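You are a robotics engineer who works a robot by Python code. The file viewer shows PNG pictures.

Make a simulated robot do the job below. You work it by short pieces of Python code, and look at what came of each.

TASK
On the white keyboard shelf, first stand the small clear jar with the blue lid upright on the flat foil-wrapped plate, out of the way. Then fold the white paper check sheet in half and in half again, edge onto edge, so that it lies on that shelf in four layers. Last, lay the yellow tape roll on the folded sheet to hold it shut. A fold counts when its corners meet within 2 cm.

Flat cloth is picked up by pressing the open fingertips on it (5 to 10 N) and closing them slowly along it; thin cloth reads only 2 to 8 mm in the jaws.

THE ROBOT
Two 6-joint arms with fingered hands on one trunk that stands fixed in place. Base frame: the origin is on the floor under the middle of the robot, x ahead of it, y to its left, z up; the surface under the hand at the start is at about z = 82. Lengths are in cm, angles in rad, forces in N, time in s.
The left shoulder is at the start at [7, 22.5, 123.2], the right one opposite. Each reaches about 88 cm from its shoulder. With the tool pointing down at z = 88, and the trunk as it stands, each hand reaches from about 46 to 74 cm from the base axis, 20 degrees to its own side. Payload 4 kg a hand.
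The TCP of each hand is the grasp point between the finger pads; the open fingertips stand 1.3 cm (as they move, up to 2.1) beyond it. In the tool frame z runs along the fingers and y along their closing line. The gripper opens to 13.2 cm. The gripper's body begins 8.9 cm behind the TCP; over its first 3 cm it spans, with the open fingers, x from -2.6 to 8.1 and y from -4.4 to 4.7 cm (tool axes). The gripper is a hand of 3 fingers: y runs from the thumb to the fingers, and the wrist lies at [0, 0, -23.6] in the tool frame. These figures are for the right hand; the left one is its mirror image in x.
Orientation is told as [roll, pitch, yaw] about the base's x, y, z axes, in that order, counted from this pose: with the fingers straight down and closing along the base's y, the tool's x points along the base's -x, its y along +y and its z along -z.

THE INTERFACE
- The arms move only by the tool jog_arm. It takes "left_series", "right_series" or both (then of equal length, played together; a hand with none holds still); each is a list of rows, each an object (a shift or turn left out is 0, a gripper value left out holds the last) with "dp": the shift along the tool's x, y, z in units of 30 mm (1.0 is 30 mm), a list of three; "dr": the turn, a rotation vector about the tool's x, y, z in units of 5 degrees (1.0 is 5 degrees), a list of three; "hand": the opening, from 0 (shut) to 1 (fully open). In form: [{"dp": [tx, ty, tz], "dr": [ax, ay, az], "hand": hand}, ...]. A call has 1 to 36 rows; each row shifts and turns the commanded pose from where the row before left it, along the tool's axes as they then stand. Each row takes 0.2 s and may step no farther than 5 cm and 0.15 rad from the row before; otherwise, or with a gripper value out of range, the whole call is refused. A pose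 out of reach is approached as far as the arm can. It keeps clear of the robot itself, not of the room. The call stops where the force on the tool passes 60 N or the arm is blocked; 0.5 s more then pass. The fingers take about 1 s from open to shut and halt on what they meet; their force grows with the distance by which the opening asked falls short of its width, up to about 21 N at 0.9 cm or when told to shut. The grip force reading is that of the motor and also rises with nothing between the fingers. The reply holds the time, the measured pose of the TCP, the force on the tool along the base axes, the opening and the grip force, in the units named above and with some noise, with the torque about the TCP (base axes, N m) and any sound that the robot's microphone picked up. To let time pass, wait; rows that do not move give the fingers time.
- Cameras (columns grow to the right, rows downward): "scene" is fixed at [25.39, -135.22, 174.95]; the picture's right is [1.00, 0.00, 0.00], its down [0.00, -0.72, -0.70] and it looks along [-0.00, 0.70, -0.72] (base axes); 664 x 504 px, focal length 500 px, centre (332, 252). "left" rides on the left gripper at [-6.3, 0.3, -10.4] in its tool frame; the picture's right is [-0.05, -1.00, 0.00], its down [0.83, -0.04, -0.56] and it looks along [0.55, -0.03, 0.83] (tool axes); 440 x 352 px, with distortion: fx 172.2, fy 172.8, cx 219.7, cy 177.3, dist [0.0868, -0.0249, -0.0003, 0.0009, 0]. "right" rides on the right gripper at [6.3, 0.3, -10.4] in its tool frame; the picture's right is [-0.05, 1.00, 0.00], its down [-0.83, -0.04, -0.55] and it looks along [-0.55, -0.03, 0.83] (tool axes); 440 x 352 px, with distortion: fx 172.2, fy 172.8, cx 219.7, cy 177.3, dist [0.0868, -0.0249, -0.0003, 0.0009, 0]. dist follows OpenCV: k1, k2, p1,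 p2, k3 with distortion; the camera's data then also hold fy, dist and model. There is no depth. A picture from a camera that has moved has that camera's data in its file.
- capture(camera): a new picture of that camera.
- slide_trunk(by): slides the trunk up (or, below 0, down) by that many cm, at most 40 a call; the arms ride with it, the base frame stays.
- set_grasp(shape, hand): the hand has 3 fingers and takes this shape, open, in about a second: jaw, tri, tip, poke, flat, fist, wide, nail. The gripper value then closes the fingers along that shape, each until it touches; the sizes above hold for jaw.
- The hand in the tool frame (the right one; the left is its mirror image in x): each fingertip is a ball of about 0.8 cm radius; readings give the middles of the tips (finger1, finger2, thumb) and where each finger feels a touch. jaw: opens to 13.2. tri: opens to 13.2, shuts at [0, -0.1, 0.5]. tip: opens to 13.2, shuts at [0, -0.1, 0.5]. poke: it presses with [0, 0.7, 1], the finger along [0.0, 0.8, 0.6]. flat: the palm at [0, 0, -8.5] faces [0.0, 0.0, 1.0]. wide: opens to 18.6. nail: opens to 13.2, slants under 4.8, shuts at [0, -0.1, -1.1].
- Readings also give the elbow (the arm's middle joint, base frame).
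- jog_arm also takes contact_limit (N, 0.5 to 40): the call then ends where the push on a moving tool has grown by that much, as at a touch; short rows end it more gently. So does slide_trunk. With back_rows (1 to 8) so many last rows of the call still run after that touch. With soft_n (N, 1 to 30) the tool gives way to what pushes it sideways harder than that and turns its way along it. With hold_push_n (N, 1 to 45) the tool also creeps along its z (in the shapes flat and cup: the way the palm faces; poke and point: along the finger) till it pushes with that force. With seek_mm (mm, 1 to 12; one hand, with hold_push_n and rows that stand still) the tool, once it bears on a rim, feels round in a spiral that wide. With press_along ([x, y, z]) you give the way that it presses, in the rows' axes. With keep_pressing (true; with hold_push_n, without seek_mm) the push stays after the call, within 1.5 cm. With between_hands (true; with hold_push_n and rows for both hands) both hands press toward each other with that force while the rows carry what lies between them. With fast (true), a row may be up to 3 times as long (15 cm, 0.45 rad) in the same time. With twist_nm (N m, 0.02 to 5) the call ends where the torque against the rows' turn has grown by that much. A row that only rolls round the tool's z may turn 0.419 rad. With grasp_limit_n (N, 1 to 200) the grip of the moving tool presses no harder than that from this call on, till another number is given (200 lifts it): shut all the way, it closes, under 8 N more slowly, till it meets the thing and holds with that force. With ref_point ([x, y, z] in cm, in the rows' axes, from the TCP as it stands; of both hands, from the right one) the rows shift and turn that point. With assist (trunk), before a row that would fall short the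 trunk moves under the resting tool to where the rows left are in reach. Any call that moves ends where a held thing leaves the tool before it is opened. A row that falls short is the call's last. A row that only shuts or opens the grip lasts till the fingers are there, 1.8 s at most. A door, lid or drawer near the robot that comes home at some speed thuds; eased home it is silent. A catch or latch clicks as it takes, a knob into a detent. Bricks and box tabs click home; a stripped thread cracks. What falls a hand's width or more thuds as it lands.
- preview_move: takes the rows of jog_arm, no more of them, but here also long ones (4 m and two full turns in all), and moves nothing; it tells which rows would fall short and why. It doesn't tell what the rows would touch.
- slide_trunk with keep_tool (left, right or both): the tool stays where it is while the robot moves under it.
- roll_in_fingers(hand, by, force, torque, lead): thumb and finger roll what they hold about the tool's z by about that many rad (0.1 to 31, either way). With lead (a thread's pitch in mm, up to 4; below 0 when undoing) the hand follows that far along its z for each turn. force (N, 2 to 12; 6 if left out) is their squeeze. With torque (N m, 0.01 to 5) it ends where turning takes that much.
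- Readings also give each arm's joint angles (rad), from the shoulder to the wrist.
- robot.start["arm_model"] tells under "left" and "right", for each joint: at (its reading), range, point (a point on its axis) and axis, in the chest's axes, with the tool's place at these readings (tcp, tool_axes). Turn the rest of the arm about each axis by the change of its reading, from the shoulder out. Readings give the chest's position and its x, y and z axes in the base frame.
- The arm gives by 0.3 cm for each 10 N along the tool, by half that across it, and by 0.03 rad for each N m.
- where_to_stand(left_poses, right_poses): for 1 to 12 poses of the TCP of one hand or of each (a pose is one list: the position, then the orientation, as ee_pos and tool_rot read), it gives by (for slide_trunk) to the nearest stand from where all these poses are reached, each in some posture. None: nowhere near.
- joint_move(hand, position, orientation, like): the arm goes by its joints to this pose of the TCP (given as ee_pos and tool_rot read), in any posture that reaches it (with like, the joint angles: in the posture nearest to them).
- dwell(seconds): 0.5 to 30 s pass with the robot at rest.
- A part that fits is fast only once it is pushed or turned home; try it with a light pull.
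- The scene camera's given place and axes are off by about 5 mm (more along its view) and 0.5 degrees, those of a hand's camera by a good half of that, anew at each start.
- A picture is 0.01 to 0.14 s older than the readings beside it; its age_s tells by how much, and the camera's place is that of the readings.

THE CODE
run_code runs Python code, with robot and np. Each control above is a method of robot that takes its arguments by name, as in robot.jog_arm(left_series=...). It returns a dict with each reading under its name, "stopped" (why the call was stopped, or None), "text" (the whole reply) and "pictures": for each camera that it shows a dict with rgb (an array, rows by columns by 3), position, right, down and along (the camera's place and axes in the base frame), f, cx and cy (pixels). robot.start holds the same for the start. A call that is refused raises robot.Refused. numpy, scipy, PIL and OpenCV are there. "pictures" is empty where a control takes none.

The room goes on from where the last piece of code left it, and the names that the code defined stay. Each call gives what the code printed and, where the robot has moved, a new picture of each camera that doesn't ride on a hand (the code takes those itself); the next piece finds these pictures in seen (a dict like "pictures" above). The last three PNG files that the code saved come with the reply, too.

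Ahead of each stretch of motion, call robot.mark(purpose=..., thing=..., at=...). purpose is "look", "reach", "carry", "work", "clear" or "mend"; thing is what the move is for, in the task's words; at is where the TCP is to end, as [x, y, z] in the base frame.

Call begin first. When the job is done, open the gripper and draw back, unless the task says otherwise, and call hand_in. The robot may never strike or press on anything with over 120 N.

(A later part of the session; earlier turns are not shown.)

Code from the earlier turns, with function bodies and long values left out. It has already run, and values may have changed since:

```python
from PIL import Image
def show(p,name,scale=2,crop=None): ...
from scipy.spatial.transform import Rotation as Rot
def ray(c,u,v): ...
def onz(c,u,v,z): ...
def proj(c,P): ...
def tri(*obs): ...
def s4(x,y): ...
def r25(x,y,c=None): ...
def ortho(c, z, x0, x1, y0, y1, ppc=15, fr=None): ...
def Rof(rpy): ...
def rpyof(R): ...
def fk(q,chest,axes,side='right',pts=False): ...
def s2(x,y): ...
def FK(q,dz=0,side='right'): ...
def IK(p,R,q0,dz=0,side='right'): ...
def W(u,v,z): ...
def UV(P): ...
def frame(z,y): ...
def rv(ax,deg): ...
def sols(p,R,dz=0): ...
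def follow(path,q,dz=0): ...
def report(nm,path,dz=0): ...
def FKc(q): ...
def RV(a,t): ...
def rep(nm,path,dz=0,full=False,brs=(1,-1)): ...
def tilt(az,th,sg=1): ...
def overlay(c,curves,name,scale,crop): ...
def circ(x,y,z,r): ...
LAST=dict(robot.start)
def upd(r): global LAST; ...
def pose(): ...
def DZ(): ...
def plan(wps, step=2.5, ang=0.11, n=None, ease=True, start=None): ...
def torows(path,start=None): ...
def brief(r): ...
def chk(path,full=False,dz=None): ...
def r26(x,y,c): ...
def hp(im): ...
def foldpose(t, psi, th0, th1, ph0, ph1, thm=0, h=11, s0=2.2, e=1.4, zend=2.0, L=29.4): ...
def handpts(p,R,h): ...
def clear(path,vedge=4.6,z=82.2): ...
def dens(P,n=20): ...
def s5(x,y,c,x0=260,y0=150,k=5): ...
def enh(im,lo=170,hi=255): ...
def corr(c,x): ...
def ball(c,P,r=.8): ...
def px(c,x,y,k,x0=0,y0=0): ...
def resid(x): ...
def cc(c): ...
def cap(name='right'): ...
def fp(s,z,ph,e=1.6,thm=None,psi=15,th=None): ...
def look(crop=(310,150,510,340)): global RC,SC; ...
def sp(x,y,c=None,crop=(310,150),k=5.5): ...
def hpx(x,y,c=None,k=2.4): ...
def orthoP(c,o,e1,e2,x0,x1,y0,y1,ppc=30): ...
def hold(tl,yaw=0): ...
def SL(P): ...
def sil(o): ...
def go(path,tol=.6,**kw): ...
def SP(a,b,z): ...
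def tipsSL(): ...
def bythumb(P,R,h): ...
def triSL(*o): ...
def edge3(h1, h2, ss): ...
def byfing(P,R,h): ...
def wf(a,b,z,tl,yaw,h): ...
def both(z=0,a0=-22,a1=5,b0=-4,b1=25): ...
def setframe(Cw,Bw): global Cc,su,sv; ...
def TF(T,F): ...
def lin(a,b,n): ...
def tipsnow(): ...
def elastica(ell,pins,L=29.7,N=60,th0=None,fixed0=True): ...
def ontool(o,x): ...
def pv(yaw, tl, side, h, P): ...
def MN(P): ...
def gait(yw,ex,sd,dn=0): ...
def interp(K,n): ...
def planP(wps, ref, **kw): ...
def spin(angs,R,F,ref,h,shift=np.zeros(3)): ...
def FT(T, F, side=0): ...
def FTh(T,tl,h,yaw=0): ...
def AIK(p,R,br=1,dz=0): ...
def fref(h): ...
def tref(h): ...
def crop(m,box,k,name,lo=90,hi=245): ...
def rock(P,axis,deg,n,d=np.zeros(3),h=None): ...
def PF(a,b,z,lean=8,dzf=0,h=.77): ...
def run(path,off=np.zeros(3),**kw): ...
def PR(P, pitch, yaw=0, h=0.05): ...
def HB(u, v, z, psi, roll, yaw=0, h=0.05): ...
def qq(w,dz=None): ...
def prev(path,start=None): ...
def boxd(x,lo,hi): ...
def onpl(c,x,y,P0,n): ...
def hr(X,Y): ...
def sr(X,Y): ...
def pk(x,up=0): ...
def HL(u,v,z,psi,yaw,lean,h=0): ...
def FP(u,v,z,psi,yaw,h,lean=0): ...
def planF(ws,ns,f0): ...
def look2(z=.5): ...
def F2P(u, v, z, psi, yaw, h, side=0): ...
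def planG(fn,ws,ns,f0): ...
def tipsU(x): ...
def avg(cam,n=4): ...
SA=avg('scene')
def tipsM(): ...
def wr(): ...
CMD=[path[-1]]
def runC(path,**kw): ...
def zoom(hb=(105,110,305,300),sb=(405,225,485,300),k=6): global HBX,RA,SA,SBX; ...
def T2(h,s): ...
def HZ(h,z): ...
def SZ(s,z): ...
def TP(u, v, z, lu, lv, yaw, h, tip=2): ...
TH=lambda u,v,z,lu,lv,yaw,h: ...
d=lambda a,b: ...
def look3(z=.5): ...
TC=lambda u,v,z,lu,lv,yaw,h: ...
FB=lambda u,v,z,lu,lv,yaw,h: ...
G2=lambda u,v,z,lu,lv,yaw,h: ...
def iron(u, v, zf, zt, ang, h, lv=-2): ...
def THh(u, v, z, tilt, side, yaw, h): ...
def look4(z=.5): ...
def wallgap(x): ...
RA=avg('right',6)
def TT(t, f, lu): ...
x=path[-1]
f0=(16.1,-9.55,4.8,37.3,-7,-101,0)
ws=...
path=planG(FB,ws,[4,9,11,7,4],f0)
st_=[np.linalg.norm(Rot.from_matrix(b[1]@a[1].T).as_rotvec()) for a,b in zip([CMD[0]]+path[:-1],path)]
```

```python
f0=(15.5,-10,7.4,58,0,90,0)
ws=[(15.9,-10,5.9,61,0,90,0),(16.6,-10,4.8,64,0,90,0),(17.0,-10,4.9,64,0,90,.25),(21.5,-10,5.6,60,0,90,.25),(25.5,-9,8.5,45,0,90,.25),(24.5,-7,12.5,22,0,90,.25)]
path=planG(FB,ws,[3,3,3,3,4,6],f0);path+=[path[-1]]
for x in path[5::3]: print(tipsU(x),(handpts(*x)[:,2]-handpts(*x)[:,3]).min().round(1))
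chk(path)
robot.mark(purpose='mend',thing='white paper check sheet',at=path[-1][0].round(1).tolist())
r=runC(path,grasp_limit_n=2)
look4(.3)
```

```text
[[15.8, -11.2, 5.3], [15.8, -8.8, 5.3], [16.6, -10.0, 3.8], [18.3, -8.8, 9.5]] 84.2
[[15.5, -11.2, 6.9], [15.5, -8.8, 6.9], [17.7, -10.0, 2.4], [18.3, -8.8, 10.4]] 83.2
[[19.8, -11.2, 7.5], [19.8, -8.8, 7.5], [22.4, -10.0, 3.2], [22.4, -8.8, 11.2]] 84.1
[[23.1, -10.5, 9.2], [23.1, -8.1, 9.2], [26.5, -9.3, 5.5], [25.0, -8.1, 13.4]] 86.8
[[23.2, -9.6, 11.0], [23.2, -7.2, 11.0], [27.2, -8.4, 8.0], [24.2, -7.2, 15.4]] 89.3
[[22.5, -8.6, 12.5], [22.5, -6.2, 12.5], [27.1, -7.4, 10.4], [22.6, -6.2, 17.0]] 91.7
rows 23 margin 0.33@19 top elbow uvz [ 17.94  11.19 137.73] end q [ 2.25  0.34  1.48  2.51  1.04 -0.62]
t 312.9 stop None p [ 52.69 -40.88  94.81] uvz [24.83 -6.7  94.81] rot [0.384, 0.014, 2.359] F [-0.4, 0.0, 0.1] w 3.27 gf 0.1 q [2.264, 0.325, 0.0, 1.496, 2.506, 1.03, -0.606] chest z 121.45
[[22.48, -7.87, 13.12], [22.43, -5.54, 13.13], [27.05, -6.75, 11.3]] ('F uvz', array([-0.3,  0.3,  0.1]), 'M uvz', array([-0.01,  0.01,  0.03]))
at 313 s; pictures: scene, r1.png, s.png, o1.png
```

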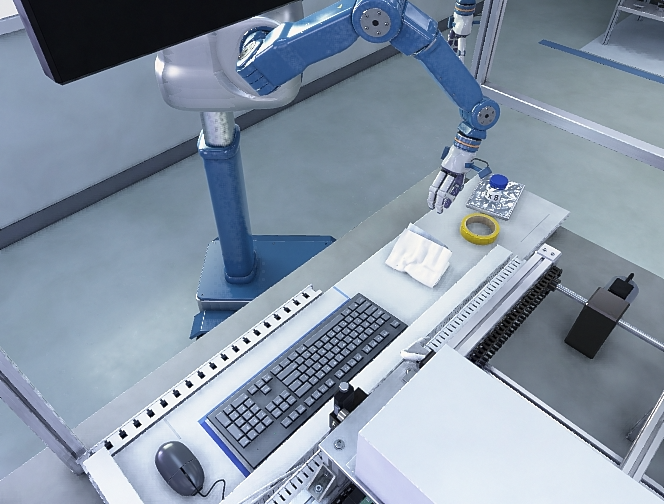

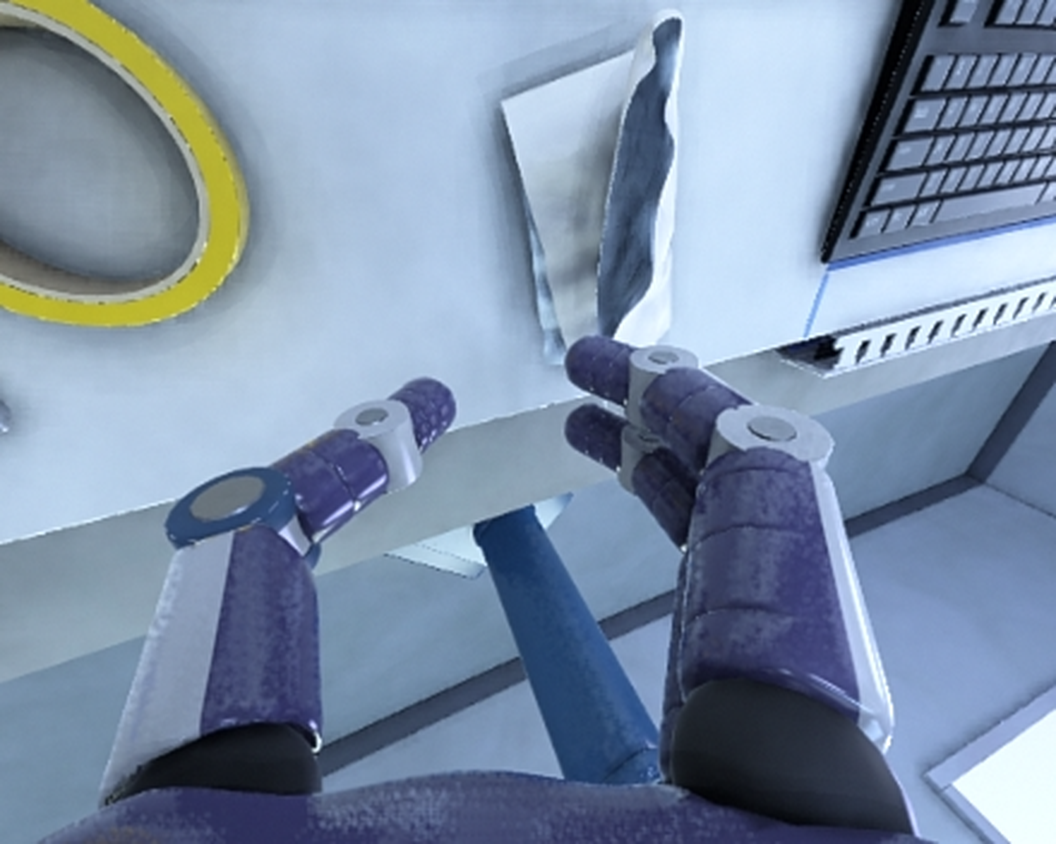

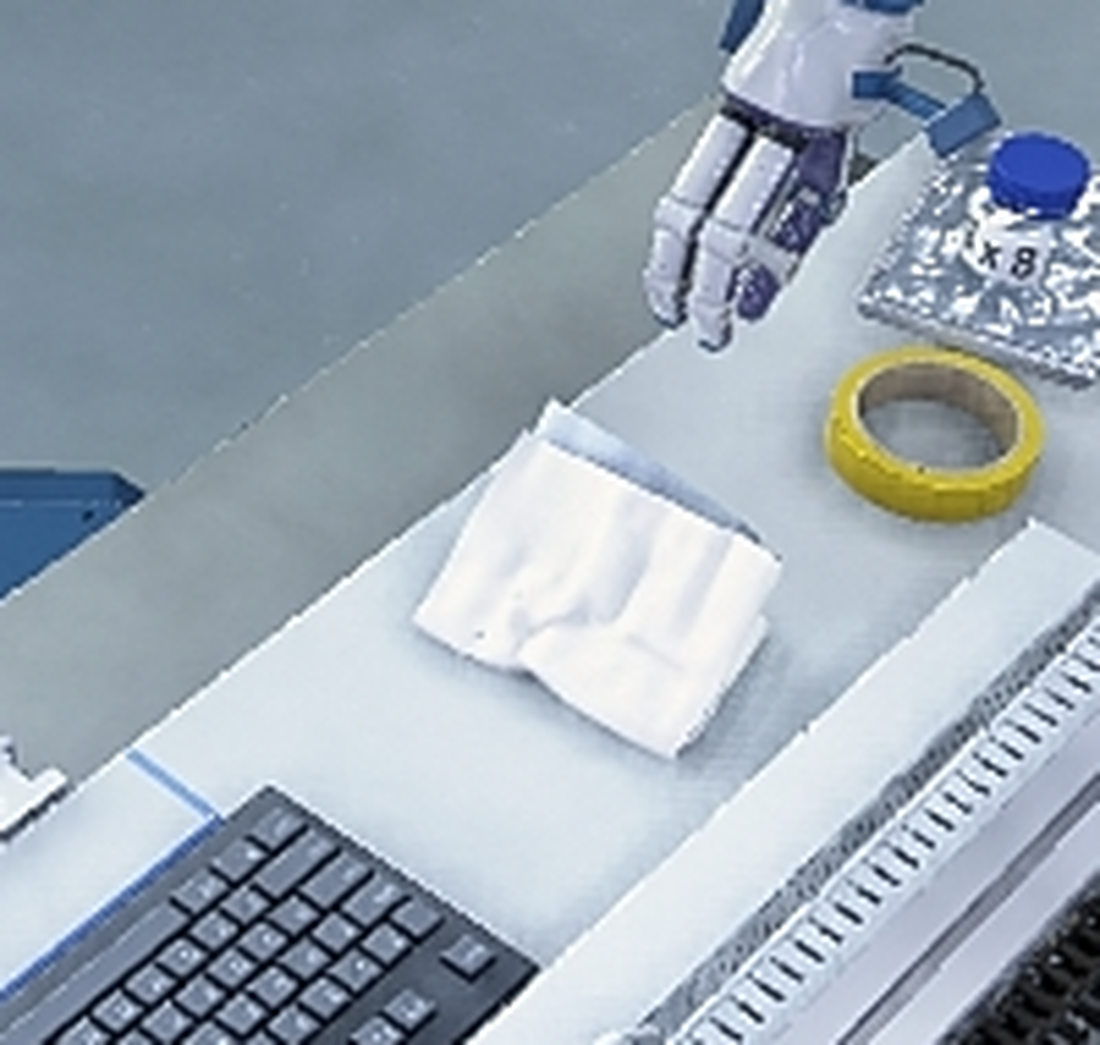

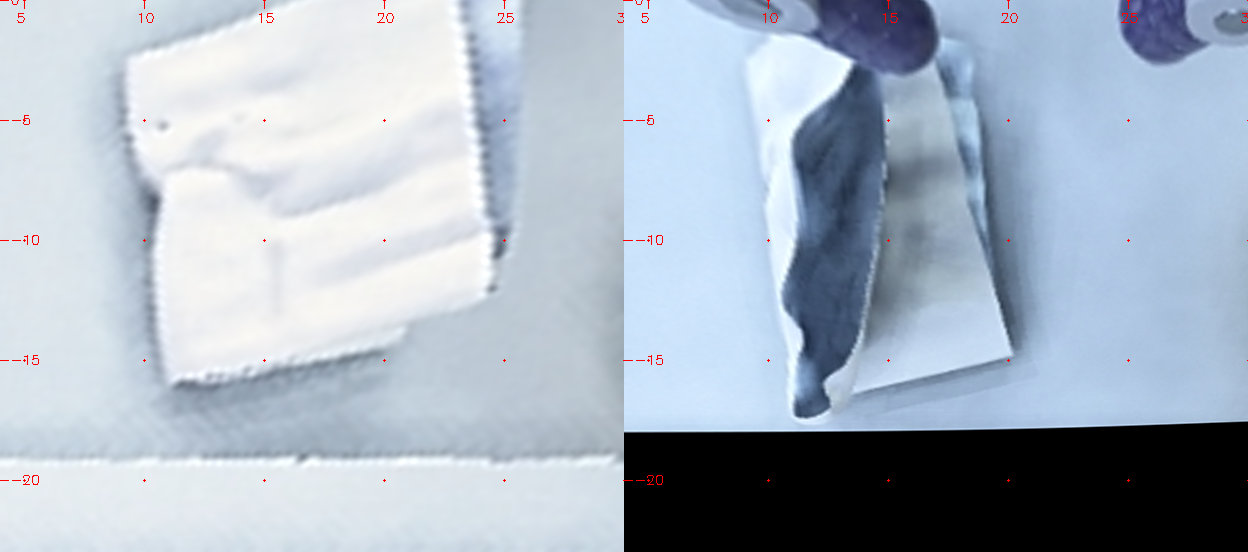

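```python
zoom(hb=(195,0,300,165),sb=(380,218,460,293),k=7)
crop(RA['m'],(195,0,300,165),7,'c1.png',60,255)
crop(SA['m'],(380,218,460,293),13,'c2.png',170,255)
```

```text
at 313 s; pictures: c1.png, c2.png
```

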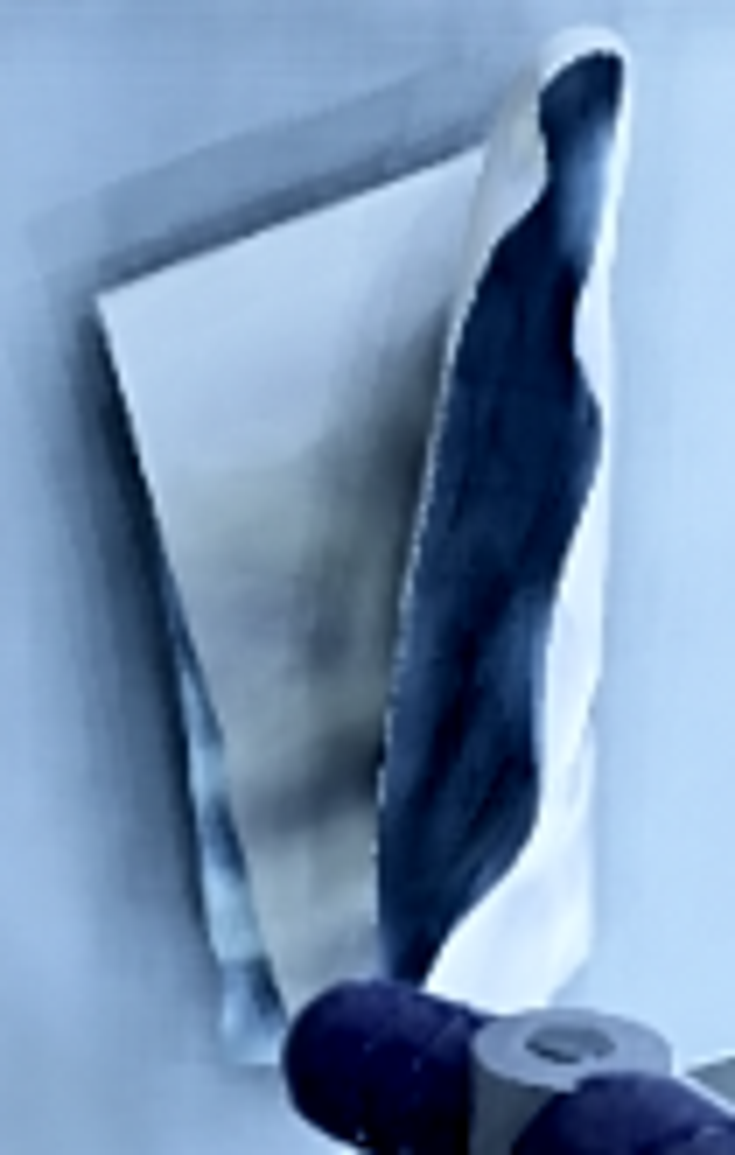

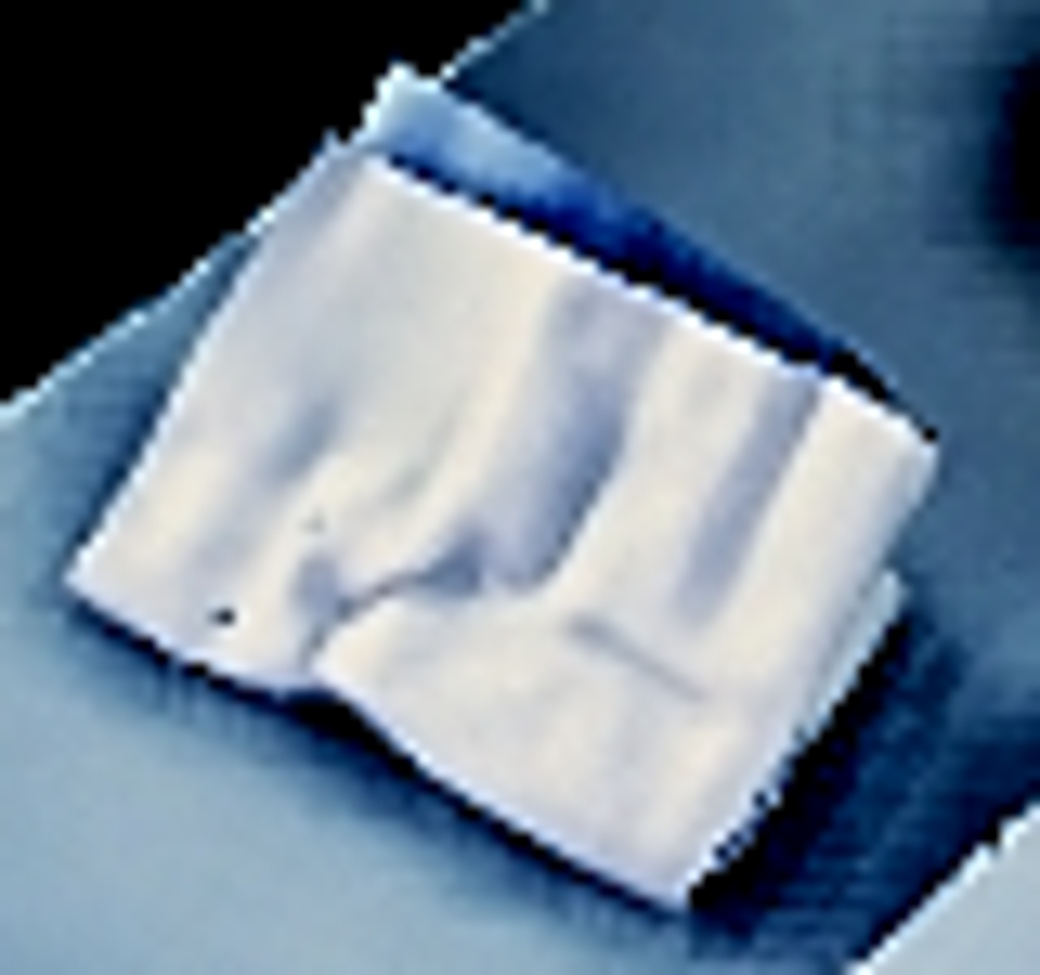

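```python
for n,h,s in [('kink',(590,960),(68,578)),('rimfar',(600,35),(935,450)),('Arim',(98,297),(900,585)),('notch',(592,715),(315,685)),('wave1',(600,430),(720,335)),('wave2',(530,840),(470,205)),('inner mid',(385,750),(600,185)),('inner2',(440,400),(790,305))]:
    print(n,T2(h,s))
for s in [(330,135),(398,62),(688,905),(370,160)]: print(s,[SZ(s,z).tolist() for z in (0,1,6,7,8,9)])
for h in [(228,1060),(290,1040)]: print(h,[HZ(h,z).tolist() for z in (0,1,2)])
```

```text
kink (array([ 9.2, -2.5,  0.5]), 0.04)
rimfar (array([ 17.1, -15.9,   8. ]), 0.14)
Arim (array([ 20.3, -14.5,   0.9]), 0.26)
notch (array([10.3, -7.9,  0.8]), 0.02)
wave1 (array([ 16.5, -12.1,   8.3]), 0.69)
wave2 (array([16.2, -6.9,  7.8]), 1.07)
inner mid (array([18.6, -8.3,  7.6]), 1.19)
inner2 (array([ 18.4, -12.5,   8. ]), 0.78)
(330, 135) [[23.1, 2.2], [22.2, 1.5], [17.7, -1.5], [16.8, -2.1], [15.9, -2.7], [15.0, -3.3]]
(398, 62) [[25.9, 2.6], [25.0, 2.0], [20.3, -1.1], [19.3, -1.7], [18.4, -2.3], [17.5, -2.9]]
(688, 905) [[11.5, -15.9], [10.7, -16.3], [6.7, -18.4], [6.0, -18.8], [5.2, -19.2], [4.4, -19.6]]
(370, 160) [[23.1, 1.1], [22.2, 0.5], [17.7, -2.5], [16.8, -3.1], [15.9, -3.7], [15.0, -4.3]]
(228, 1060) [[18.3, -1.7], [18.7, -2.2], [19.1, -2.7]]
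(290, 1040) [[16.7, -1.9], [17.2, -2.4], [17.7, -2.9]]
at 313 s; pictures: none, as the robot has not moved
```

```python
t=tipsU(CMD[0])[2]
f0=(t[0],t[1],t[2],22,0,90,.25)
ws=[(22.5,-6,11.2,12,-2,78,.22),(17.6,-5.2,10.0,0,-4,64,.195)]
path=planG(TH,ws,[4,5],f0);path+=[path[-1]]
for x in path[1::2]: print(tipsU(x))
chk(path)
robot.mark(purpose='reach',thing='white paper check sheet',at=path[-1][0].round(1).tolist())
r=runC(path,grasp_limit_n=2)
look4(.3)
```

```text
[[19.8, -7.2, 12.5], [20.1, -4.7, 12.5], [24.6, -6.5, 11.2], [19.4, -4.6, 17.0]]
[[17.8, -6.2, 12.1], [18.3, -3.9, 12.1], [22.5, -6.0, 11.2], [17.3, -3.6, 16.5]]
[[15.9, -5.4, 11.4], [16.6, -3.1, 11.5], [20.5, -5.6, 11.0], [15.2, -2.7, 15.8]]
[[14.1, -4.7, 10.5], [15.0, -2.5, 10.6], [18.5, -5.3, 10.4], [13.3, -1.9, 14.8]]
[[13.2, -4.4, 10.0], [14.3, -2.2, 10.1], [17.6, -5.2, 10.0], [12.4, -1.6, 14.3]]
rows 10 margin 0.29@8 top elbow uvz [ 11.09  10.18 139.12] end q [ 2.68  1.1   1.82  1.97  1.02 -0.1 ]
t 315.3 stop None p [ 44.44 -45.25  92.8 ] uvz [15.9  -3.95 92.8 ] rot [0.028, -0.054, 1.903] F [-0.4, 0.5, 0.5] w 2.64 gf 0.1 q [2.683, 1.101, 0.0, 1.841, 1.953, 1.019, -0.075] chest z 121.45
[[13.47, -4.1, 10.11], [14.54, -2.01, 10.29], [17.86, -4.93, 10.21]] ('F uvz', array([0.1, 0.6, 0.5]), 'M uvz', array([-0.01,  0.02,  0.  ]))
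at 315 s; pictures: scene, r1.png, s.png, o1.png
```

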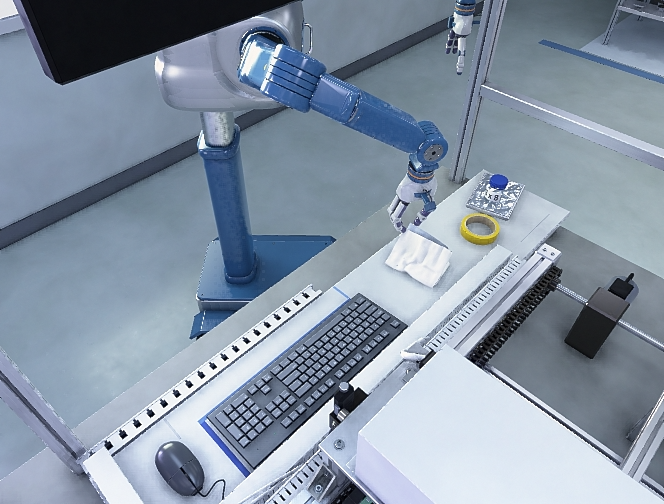

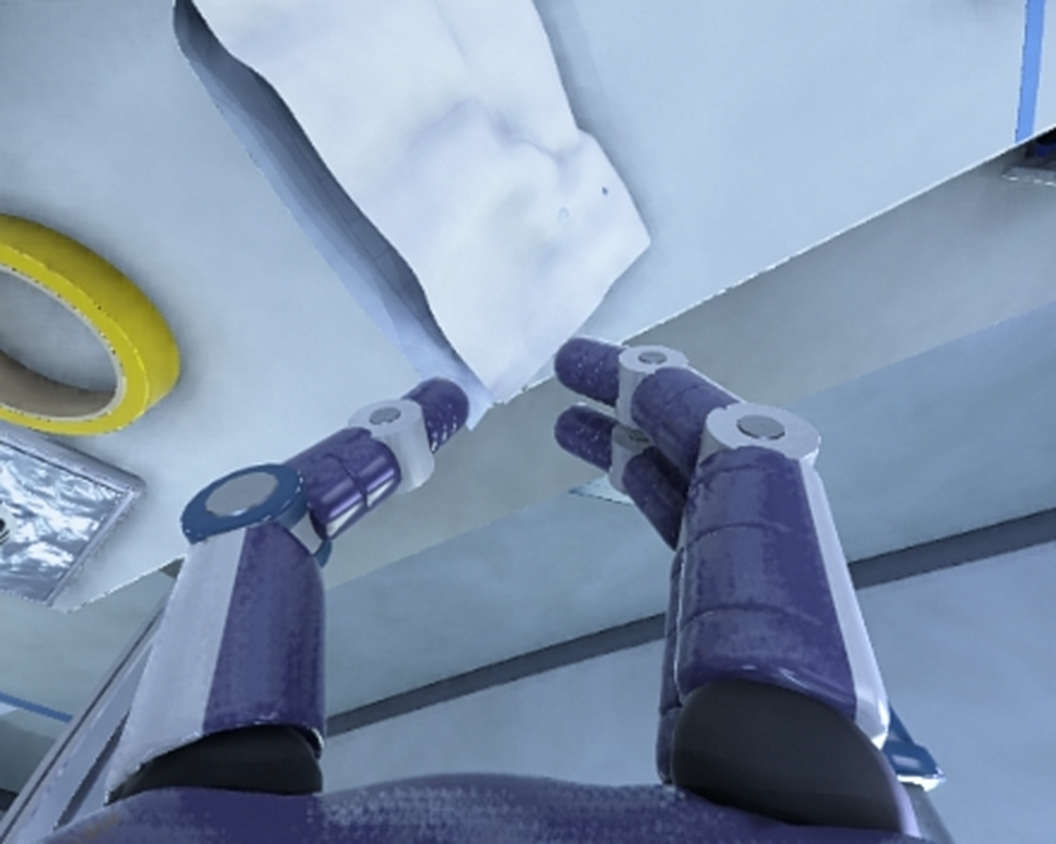

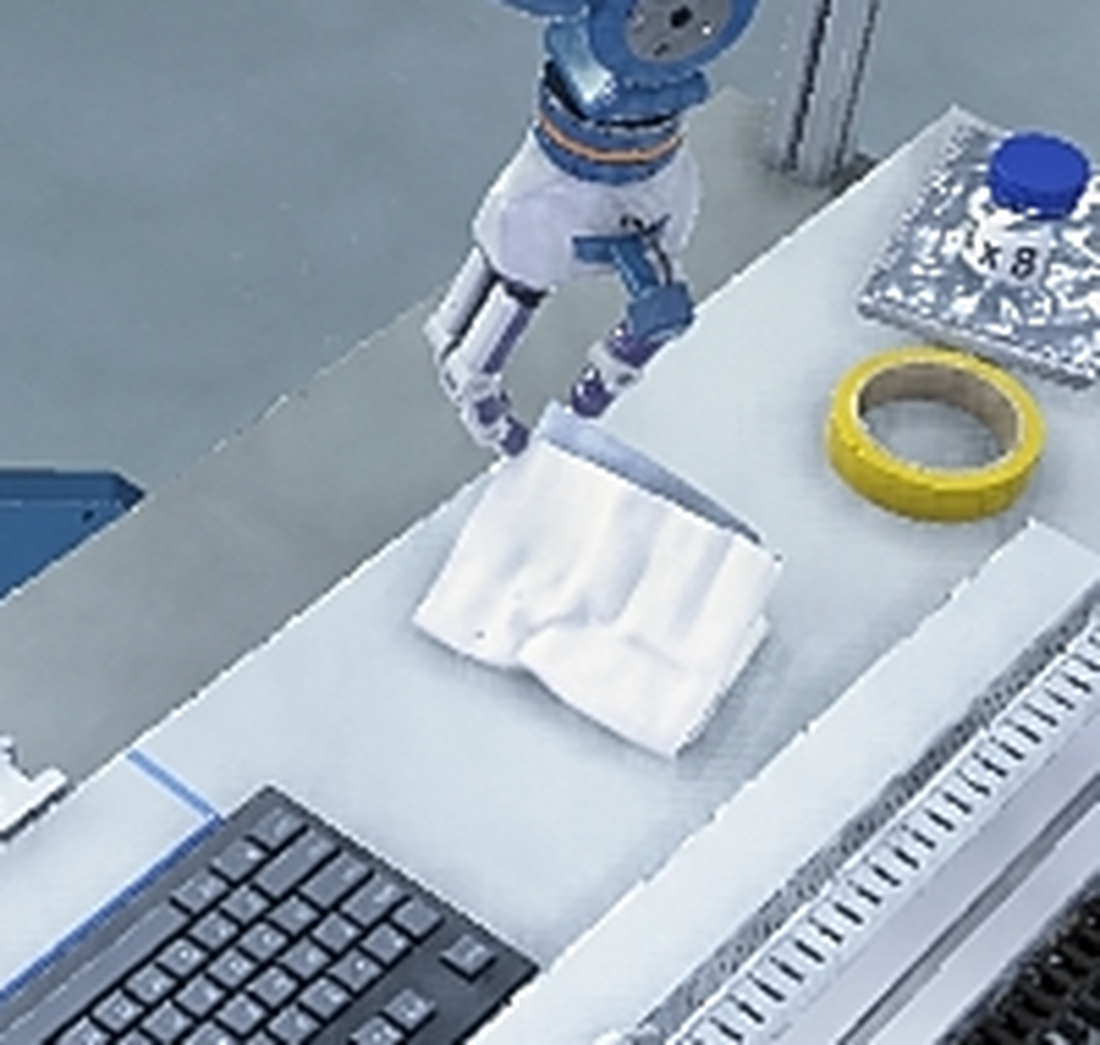

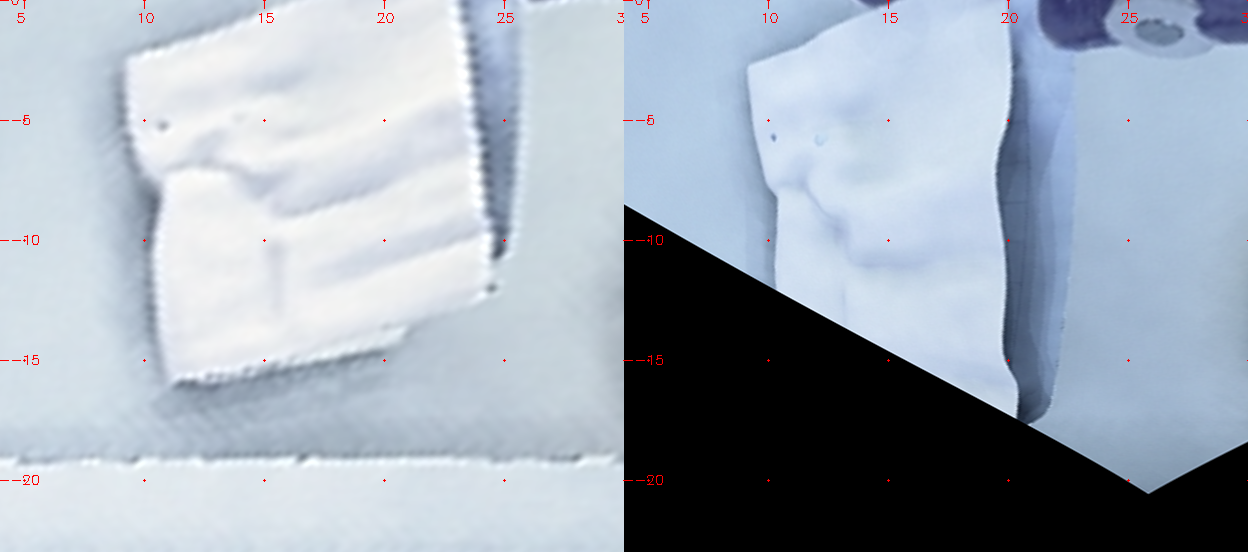

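```python
import inspect
look4(1.0)
```

```text
at 315 s; pictures: r1.png, s.png, o1.png
```

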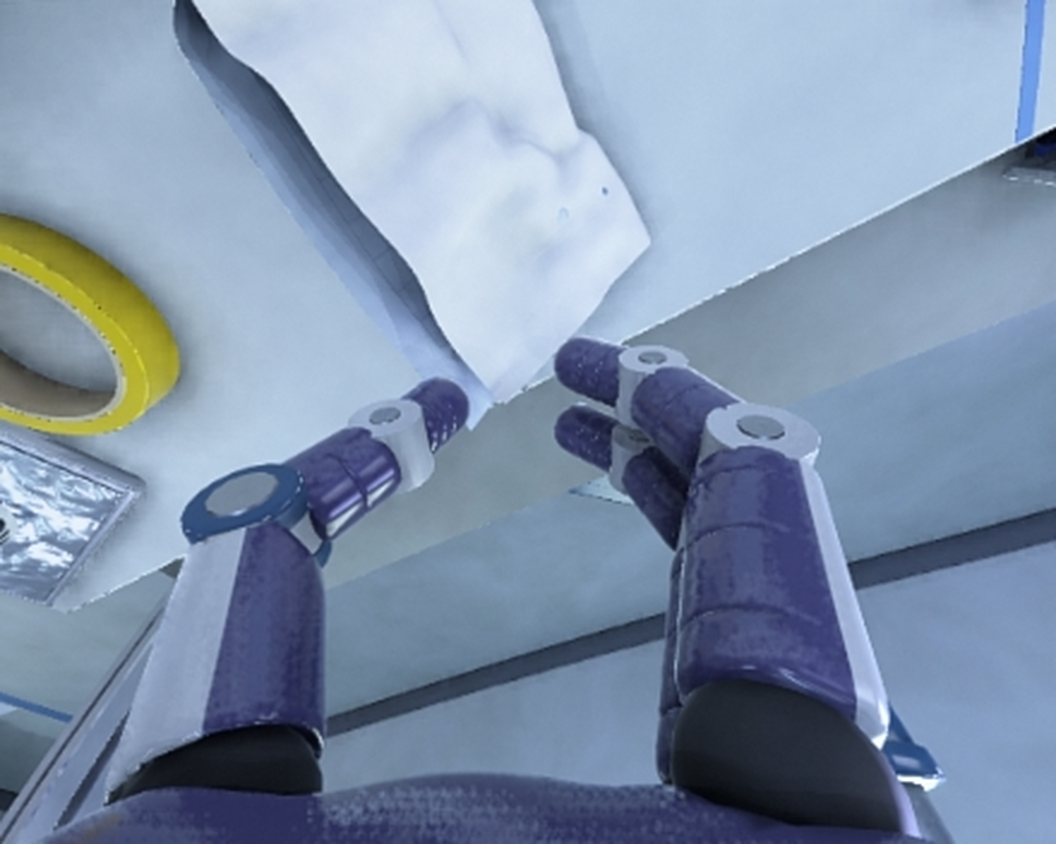

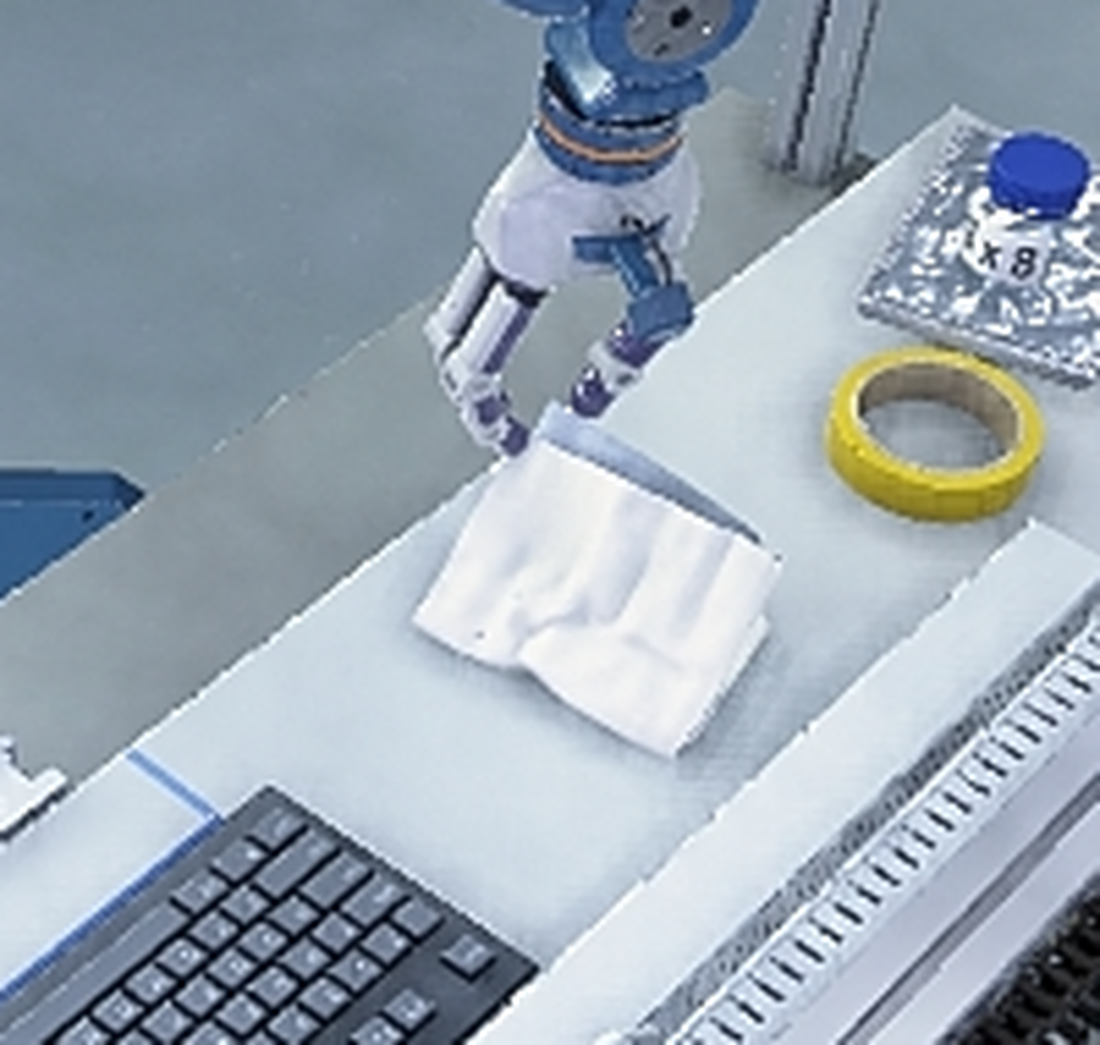

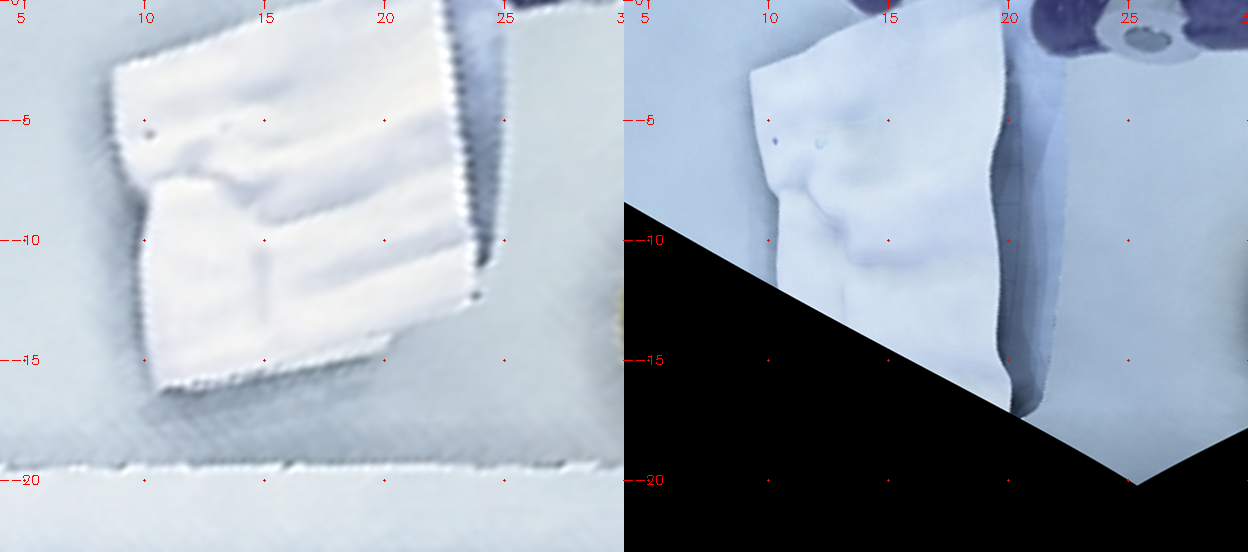

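```python
zoom(hb=(60,0,290,200),sb=(405,225,485,300),k=5)
```

```text
at 315 s; pictures: c1.png, c2.png
```

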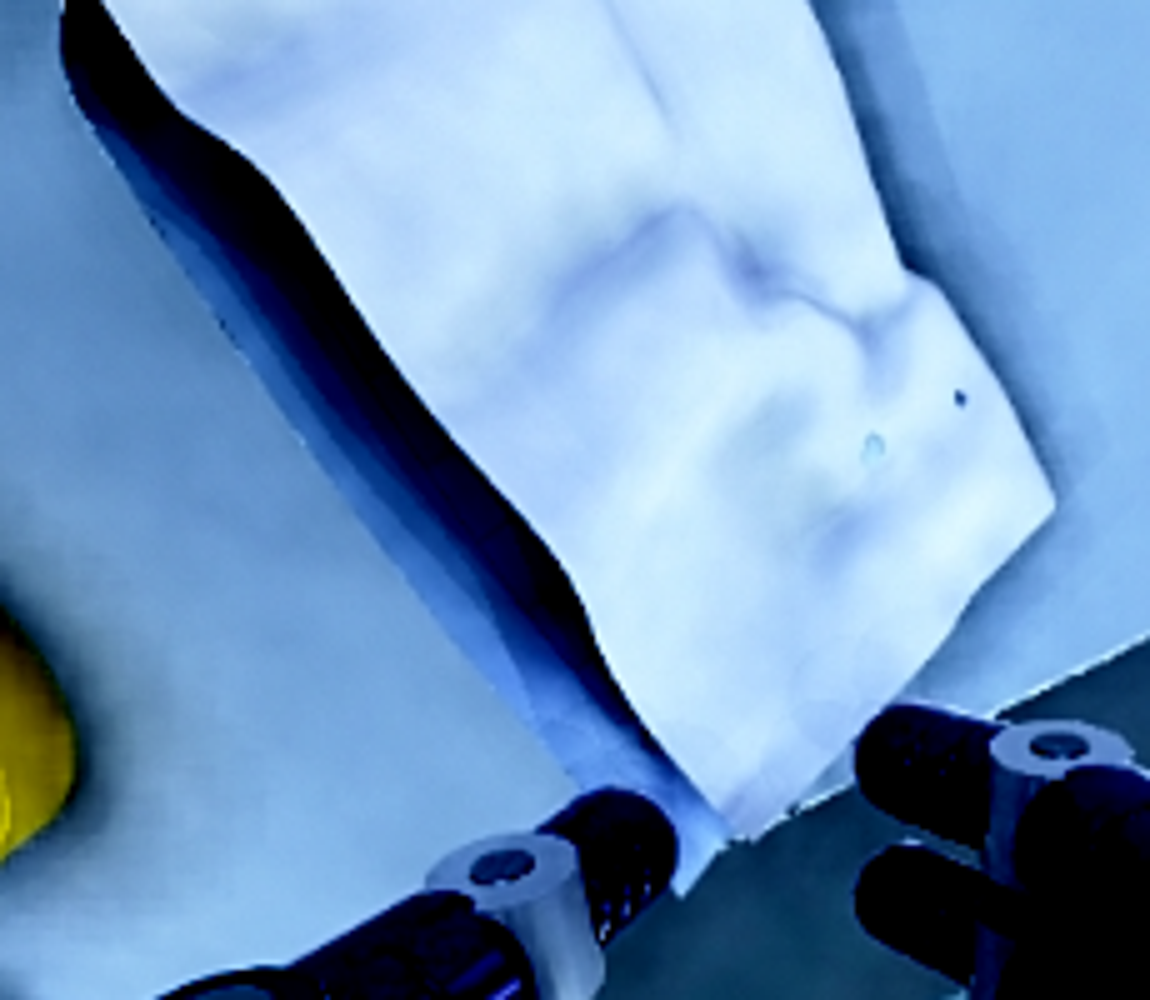

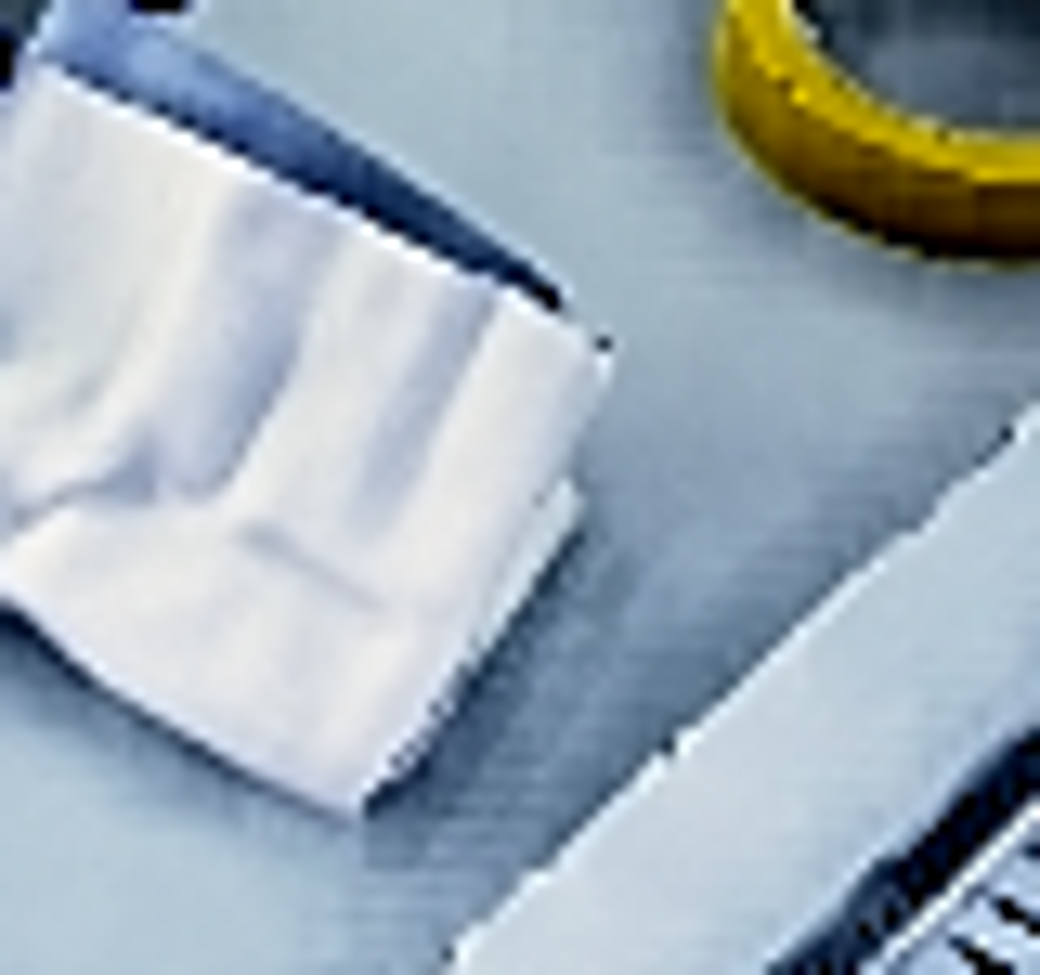

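```python
zoom(hb=(60,0,290,200),sb=(380,215,460,292),k=5)
crop(RA['m'],HBX[:2]+(290,200),5,'c1.png',60,255)
```

```text
at 315 s; pictures: c2.png, c1.png
```

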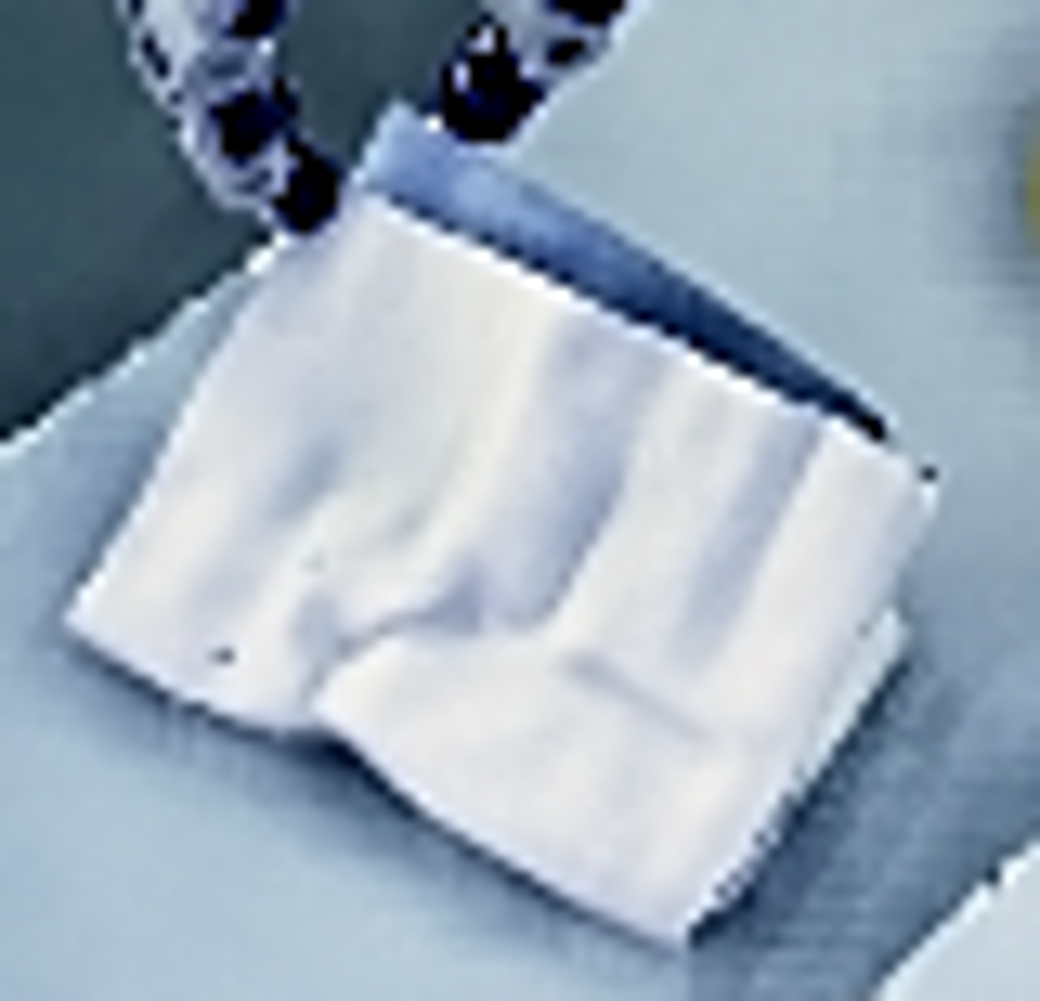

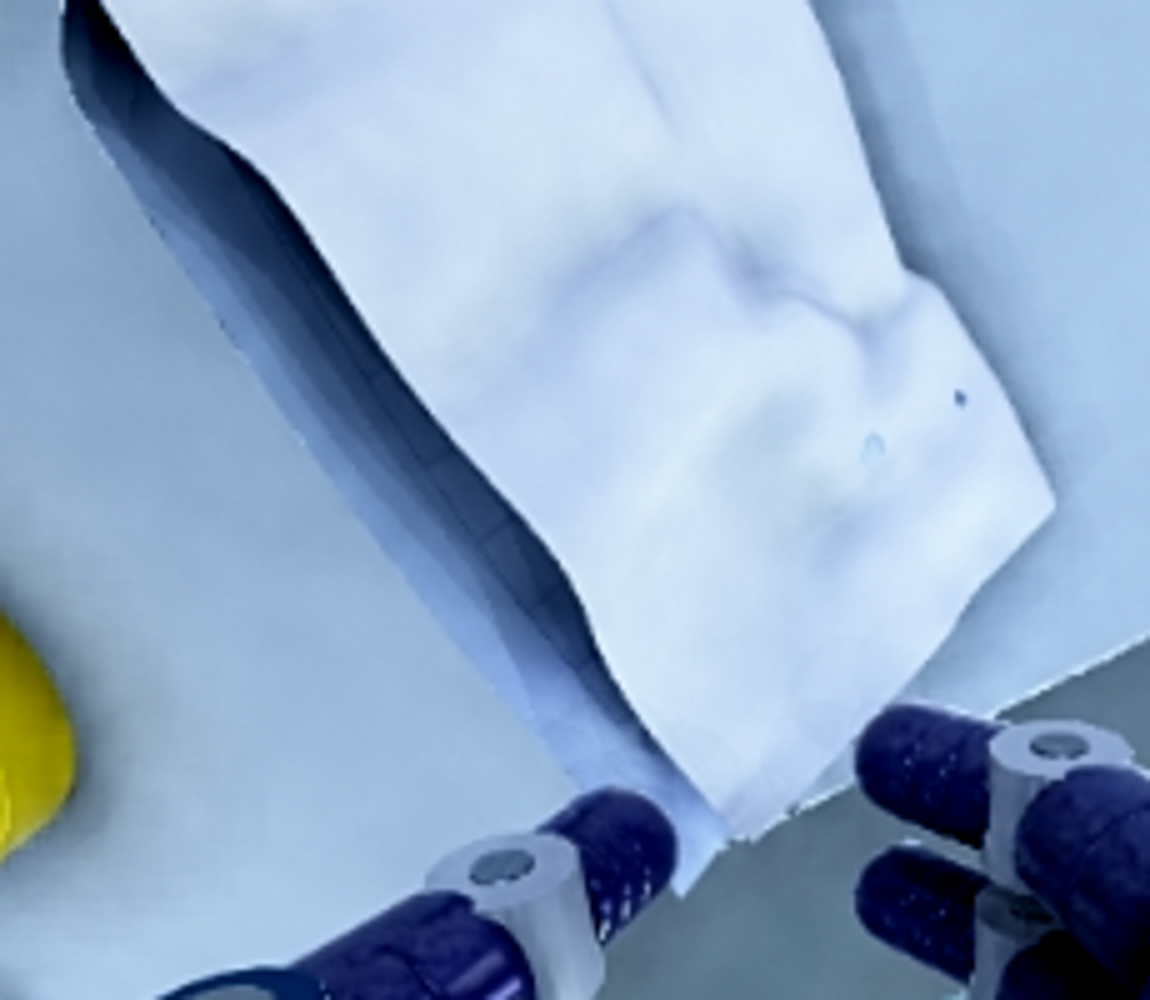

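```python
print('Dp',T2((682,898),(392,98)))
print('D',T2((745,845),(352,185)))
print('kink',T2((1055,505),(65,620)))
print('notch',T2((903,268),(315,722)))
print('dot',T2((960,398),(222,655)))
for z in (7,7.5,8):
    print(z,'inner',[HZ(p,z).tolist() for p in [(682,898),(565,775),(490,690),(300,440),(160,230),(75,100)]])
    print(z,'outer',[HZ(p,z).tolist() for p in [(745,845),(610,680),(565,570),(430,410),(270,180),(175,105),(100,0)]])
print(tipsM())
```

```text
Dp (array([18.9, -1.9,  7.4]), 0.1)
D (array([17.6, -2. ,  6.2]), 0.12)
kink (array([ 9.1, -2.7,  0.5]), 0.14)
notch (array([10.3, -8.1,  0.8]), 0.22)
dot (array([10.2, -5.7,  1. ]), 0.15)
7 inner [[19.1, -1.8], [19.4, -5.2], [19.4, -7.1], [19.2, -11.1], [18.8, -13.5], [18.6, -14.7]]
7 outer [[17.3, -2.3], [17.6, -6.3], [17.1, -8.0], [17.3, -10.6], [17.3, -13.2], [17.7, -14.1], [17.7, -15.0]]
7.5 inner [[18.9, -2.1], [19.1, -5.4], [19.2, -7.2], [18.9, -11.1], [18.6, -13.3], [18.4, -14.5]]
7.5 outer [[17.1, -2.6], [17.4, -6.4], [16.9, -8.1], [17.2, -10.5], [17.1, -13.1], [17.5, -14.0], [17.5, -14.9]]
8 inner [[18.6, -2.4], [18.8, -5.5], [18.9, -7.3], [18.7, -11.0], [18.3, -13.2], [18.2, -14.3]]
8 outer [[17.0, -2.8], [17.2, -6.5], [16.7, -8.2], [17.0, -10.5], [16.9, -13.0], [17.3, -13.8], [17.3, -14.7]]
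[[13.47, -4.1, 10.11], [14.54, -2.01, 10.29], [17.86, -4.93, 10.21]]
at 315 s; pictures: none, as the robot has not moved
```

```python
RB=avg('right',24)
g=RB['m'].mean(2)
import cv2
G=cv2.resize(g[0:190,60:290],None,fx=5,fy=5,interpolation=cv2.INTER_CUBIC)
im=np.clip((G-185)/(232-185)*255,0,255).astype(np.uint8)
Image.fromarray(im).save('c1.png')
L=cv2.GaussianBlur(G,(0,0),5)-cv2.GaussianBlur(G,(0,0),12)
Image.fromarray(np.clip(128+L*70,0,255).astype(np.uint8)).save('c2.png')
print({k:v for k,v in LAST.items() if k.startswith('left') or 'chest' in k or 'trunk' in k})
```

```text
{'left_ee_pos': [65.87, 22.46, 102.16], 'left_tool_rot': [0.001, 0.003, -0.002], 'left_force': [0.4, -0.6, -0.7], 'left_moment': [-0.01, 0.0, -0.02], 'left_gripper_width': 13.22, 'left_grasp_force': 0.1, 'left_shape': 'jaw', 'left_fingertips': [[-1.16, 7.42, 0.53], [1.18, 7.47, 0.56], [0.04, -7.56, 0.45]], 'left_joint angles': [2.244, 0.0, 0.0, 1.162, 0.0, -1.066, 1.571], 'left_elbow': [34.4, 22.52, 139.32], 'trunk travel left (down, up)': [-74.9, 9.1], 'chest position': [2.33, 0.05, 121.45], 'chest axes': [[0.9998, 0.0, -0.0193], [0.0, 1.0, -0.0001], [0.0193, 0.0001, 0.9998]]}
at 315 s; pictures: c1.png, c2.png
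```

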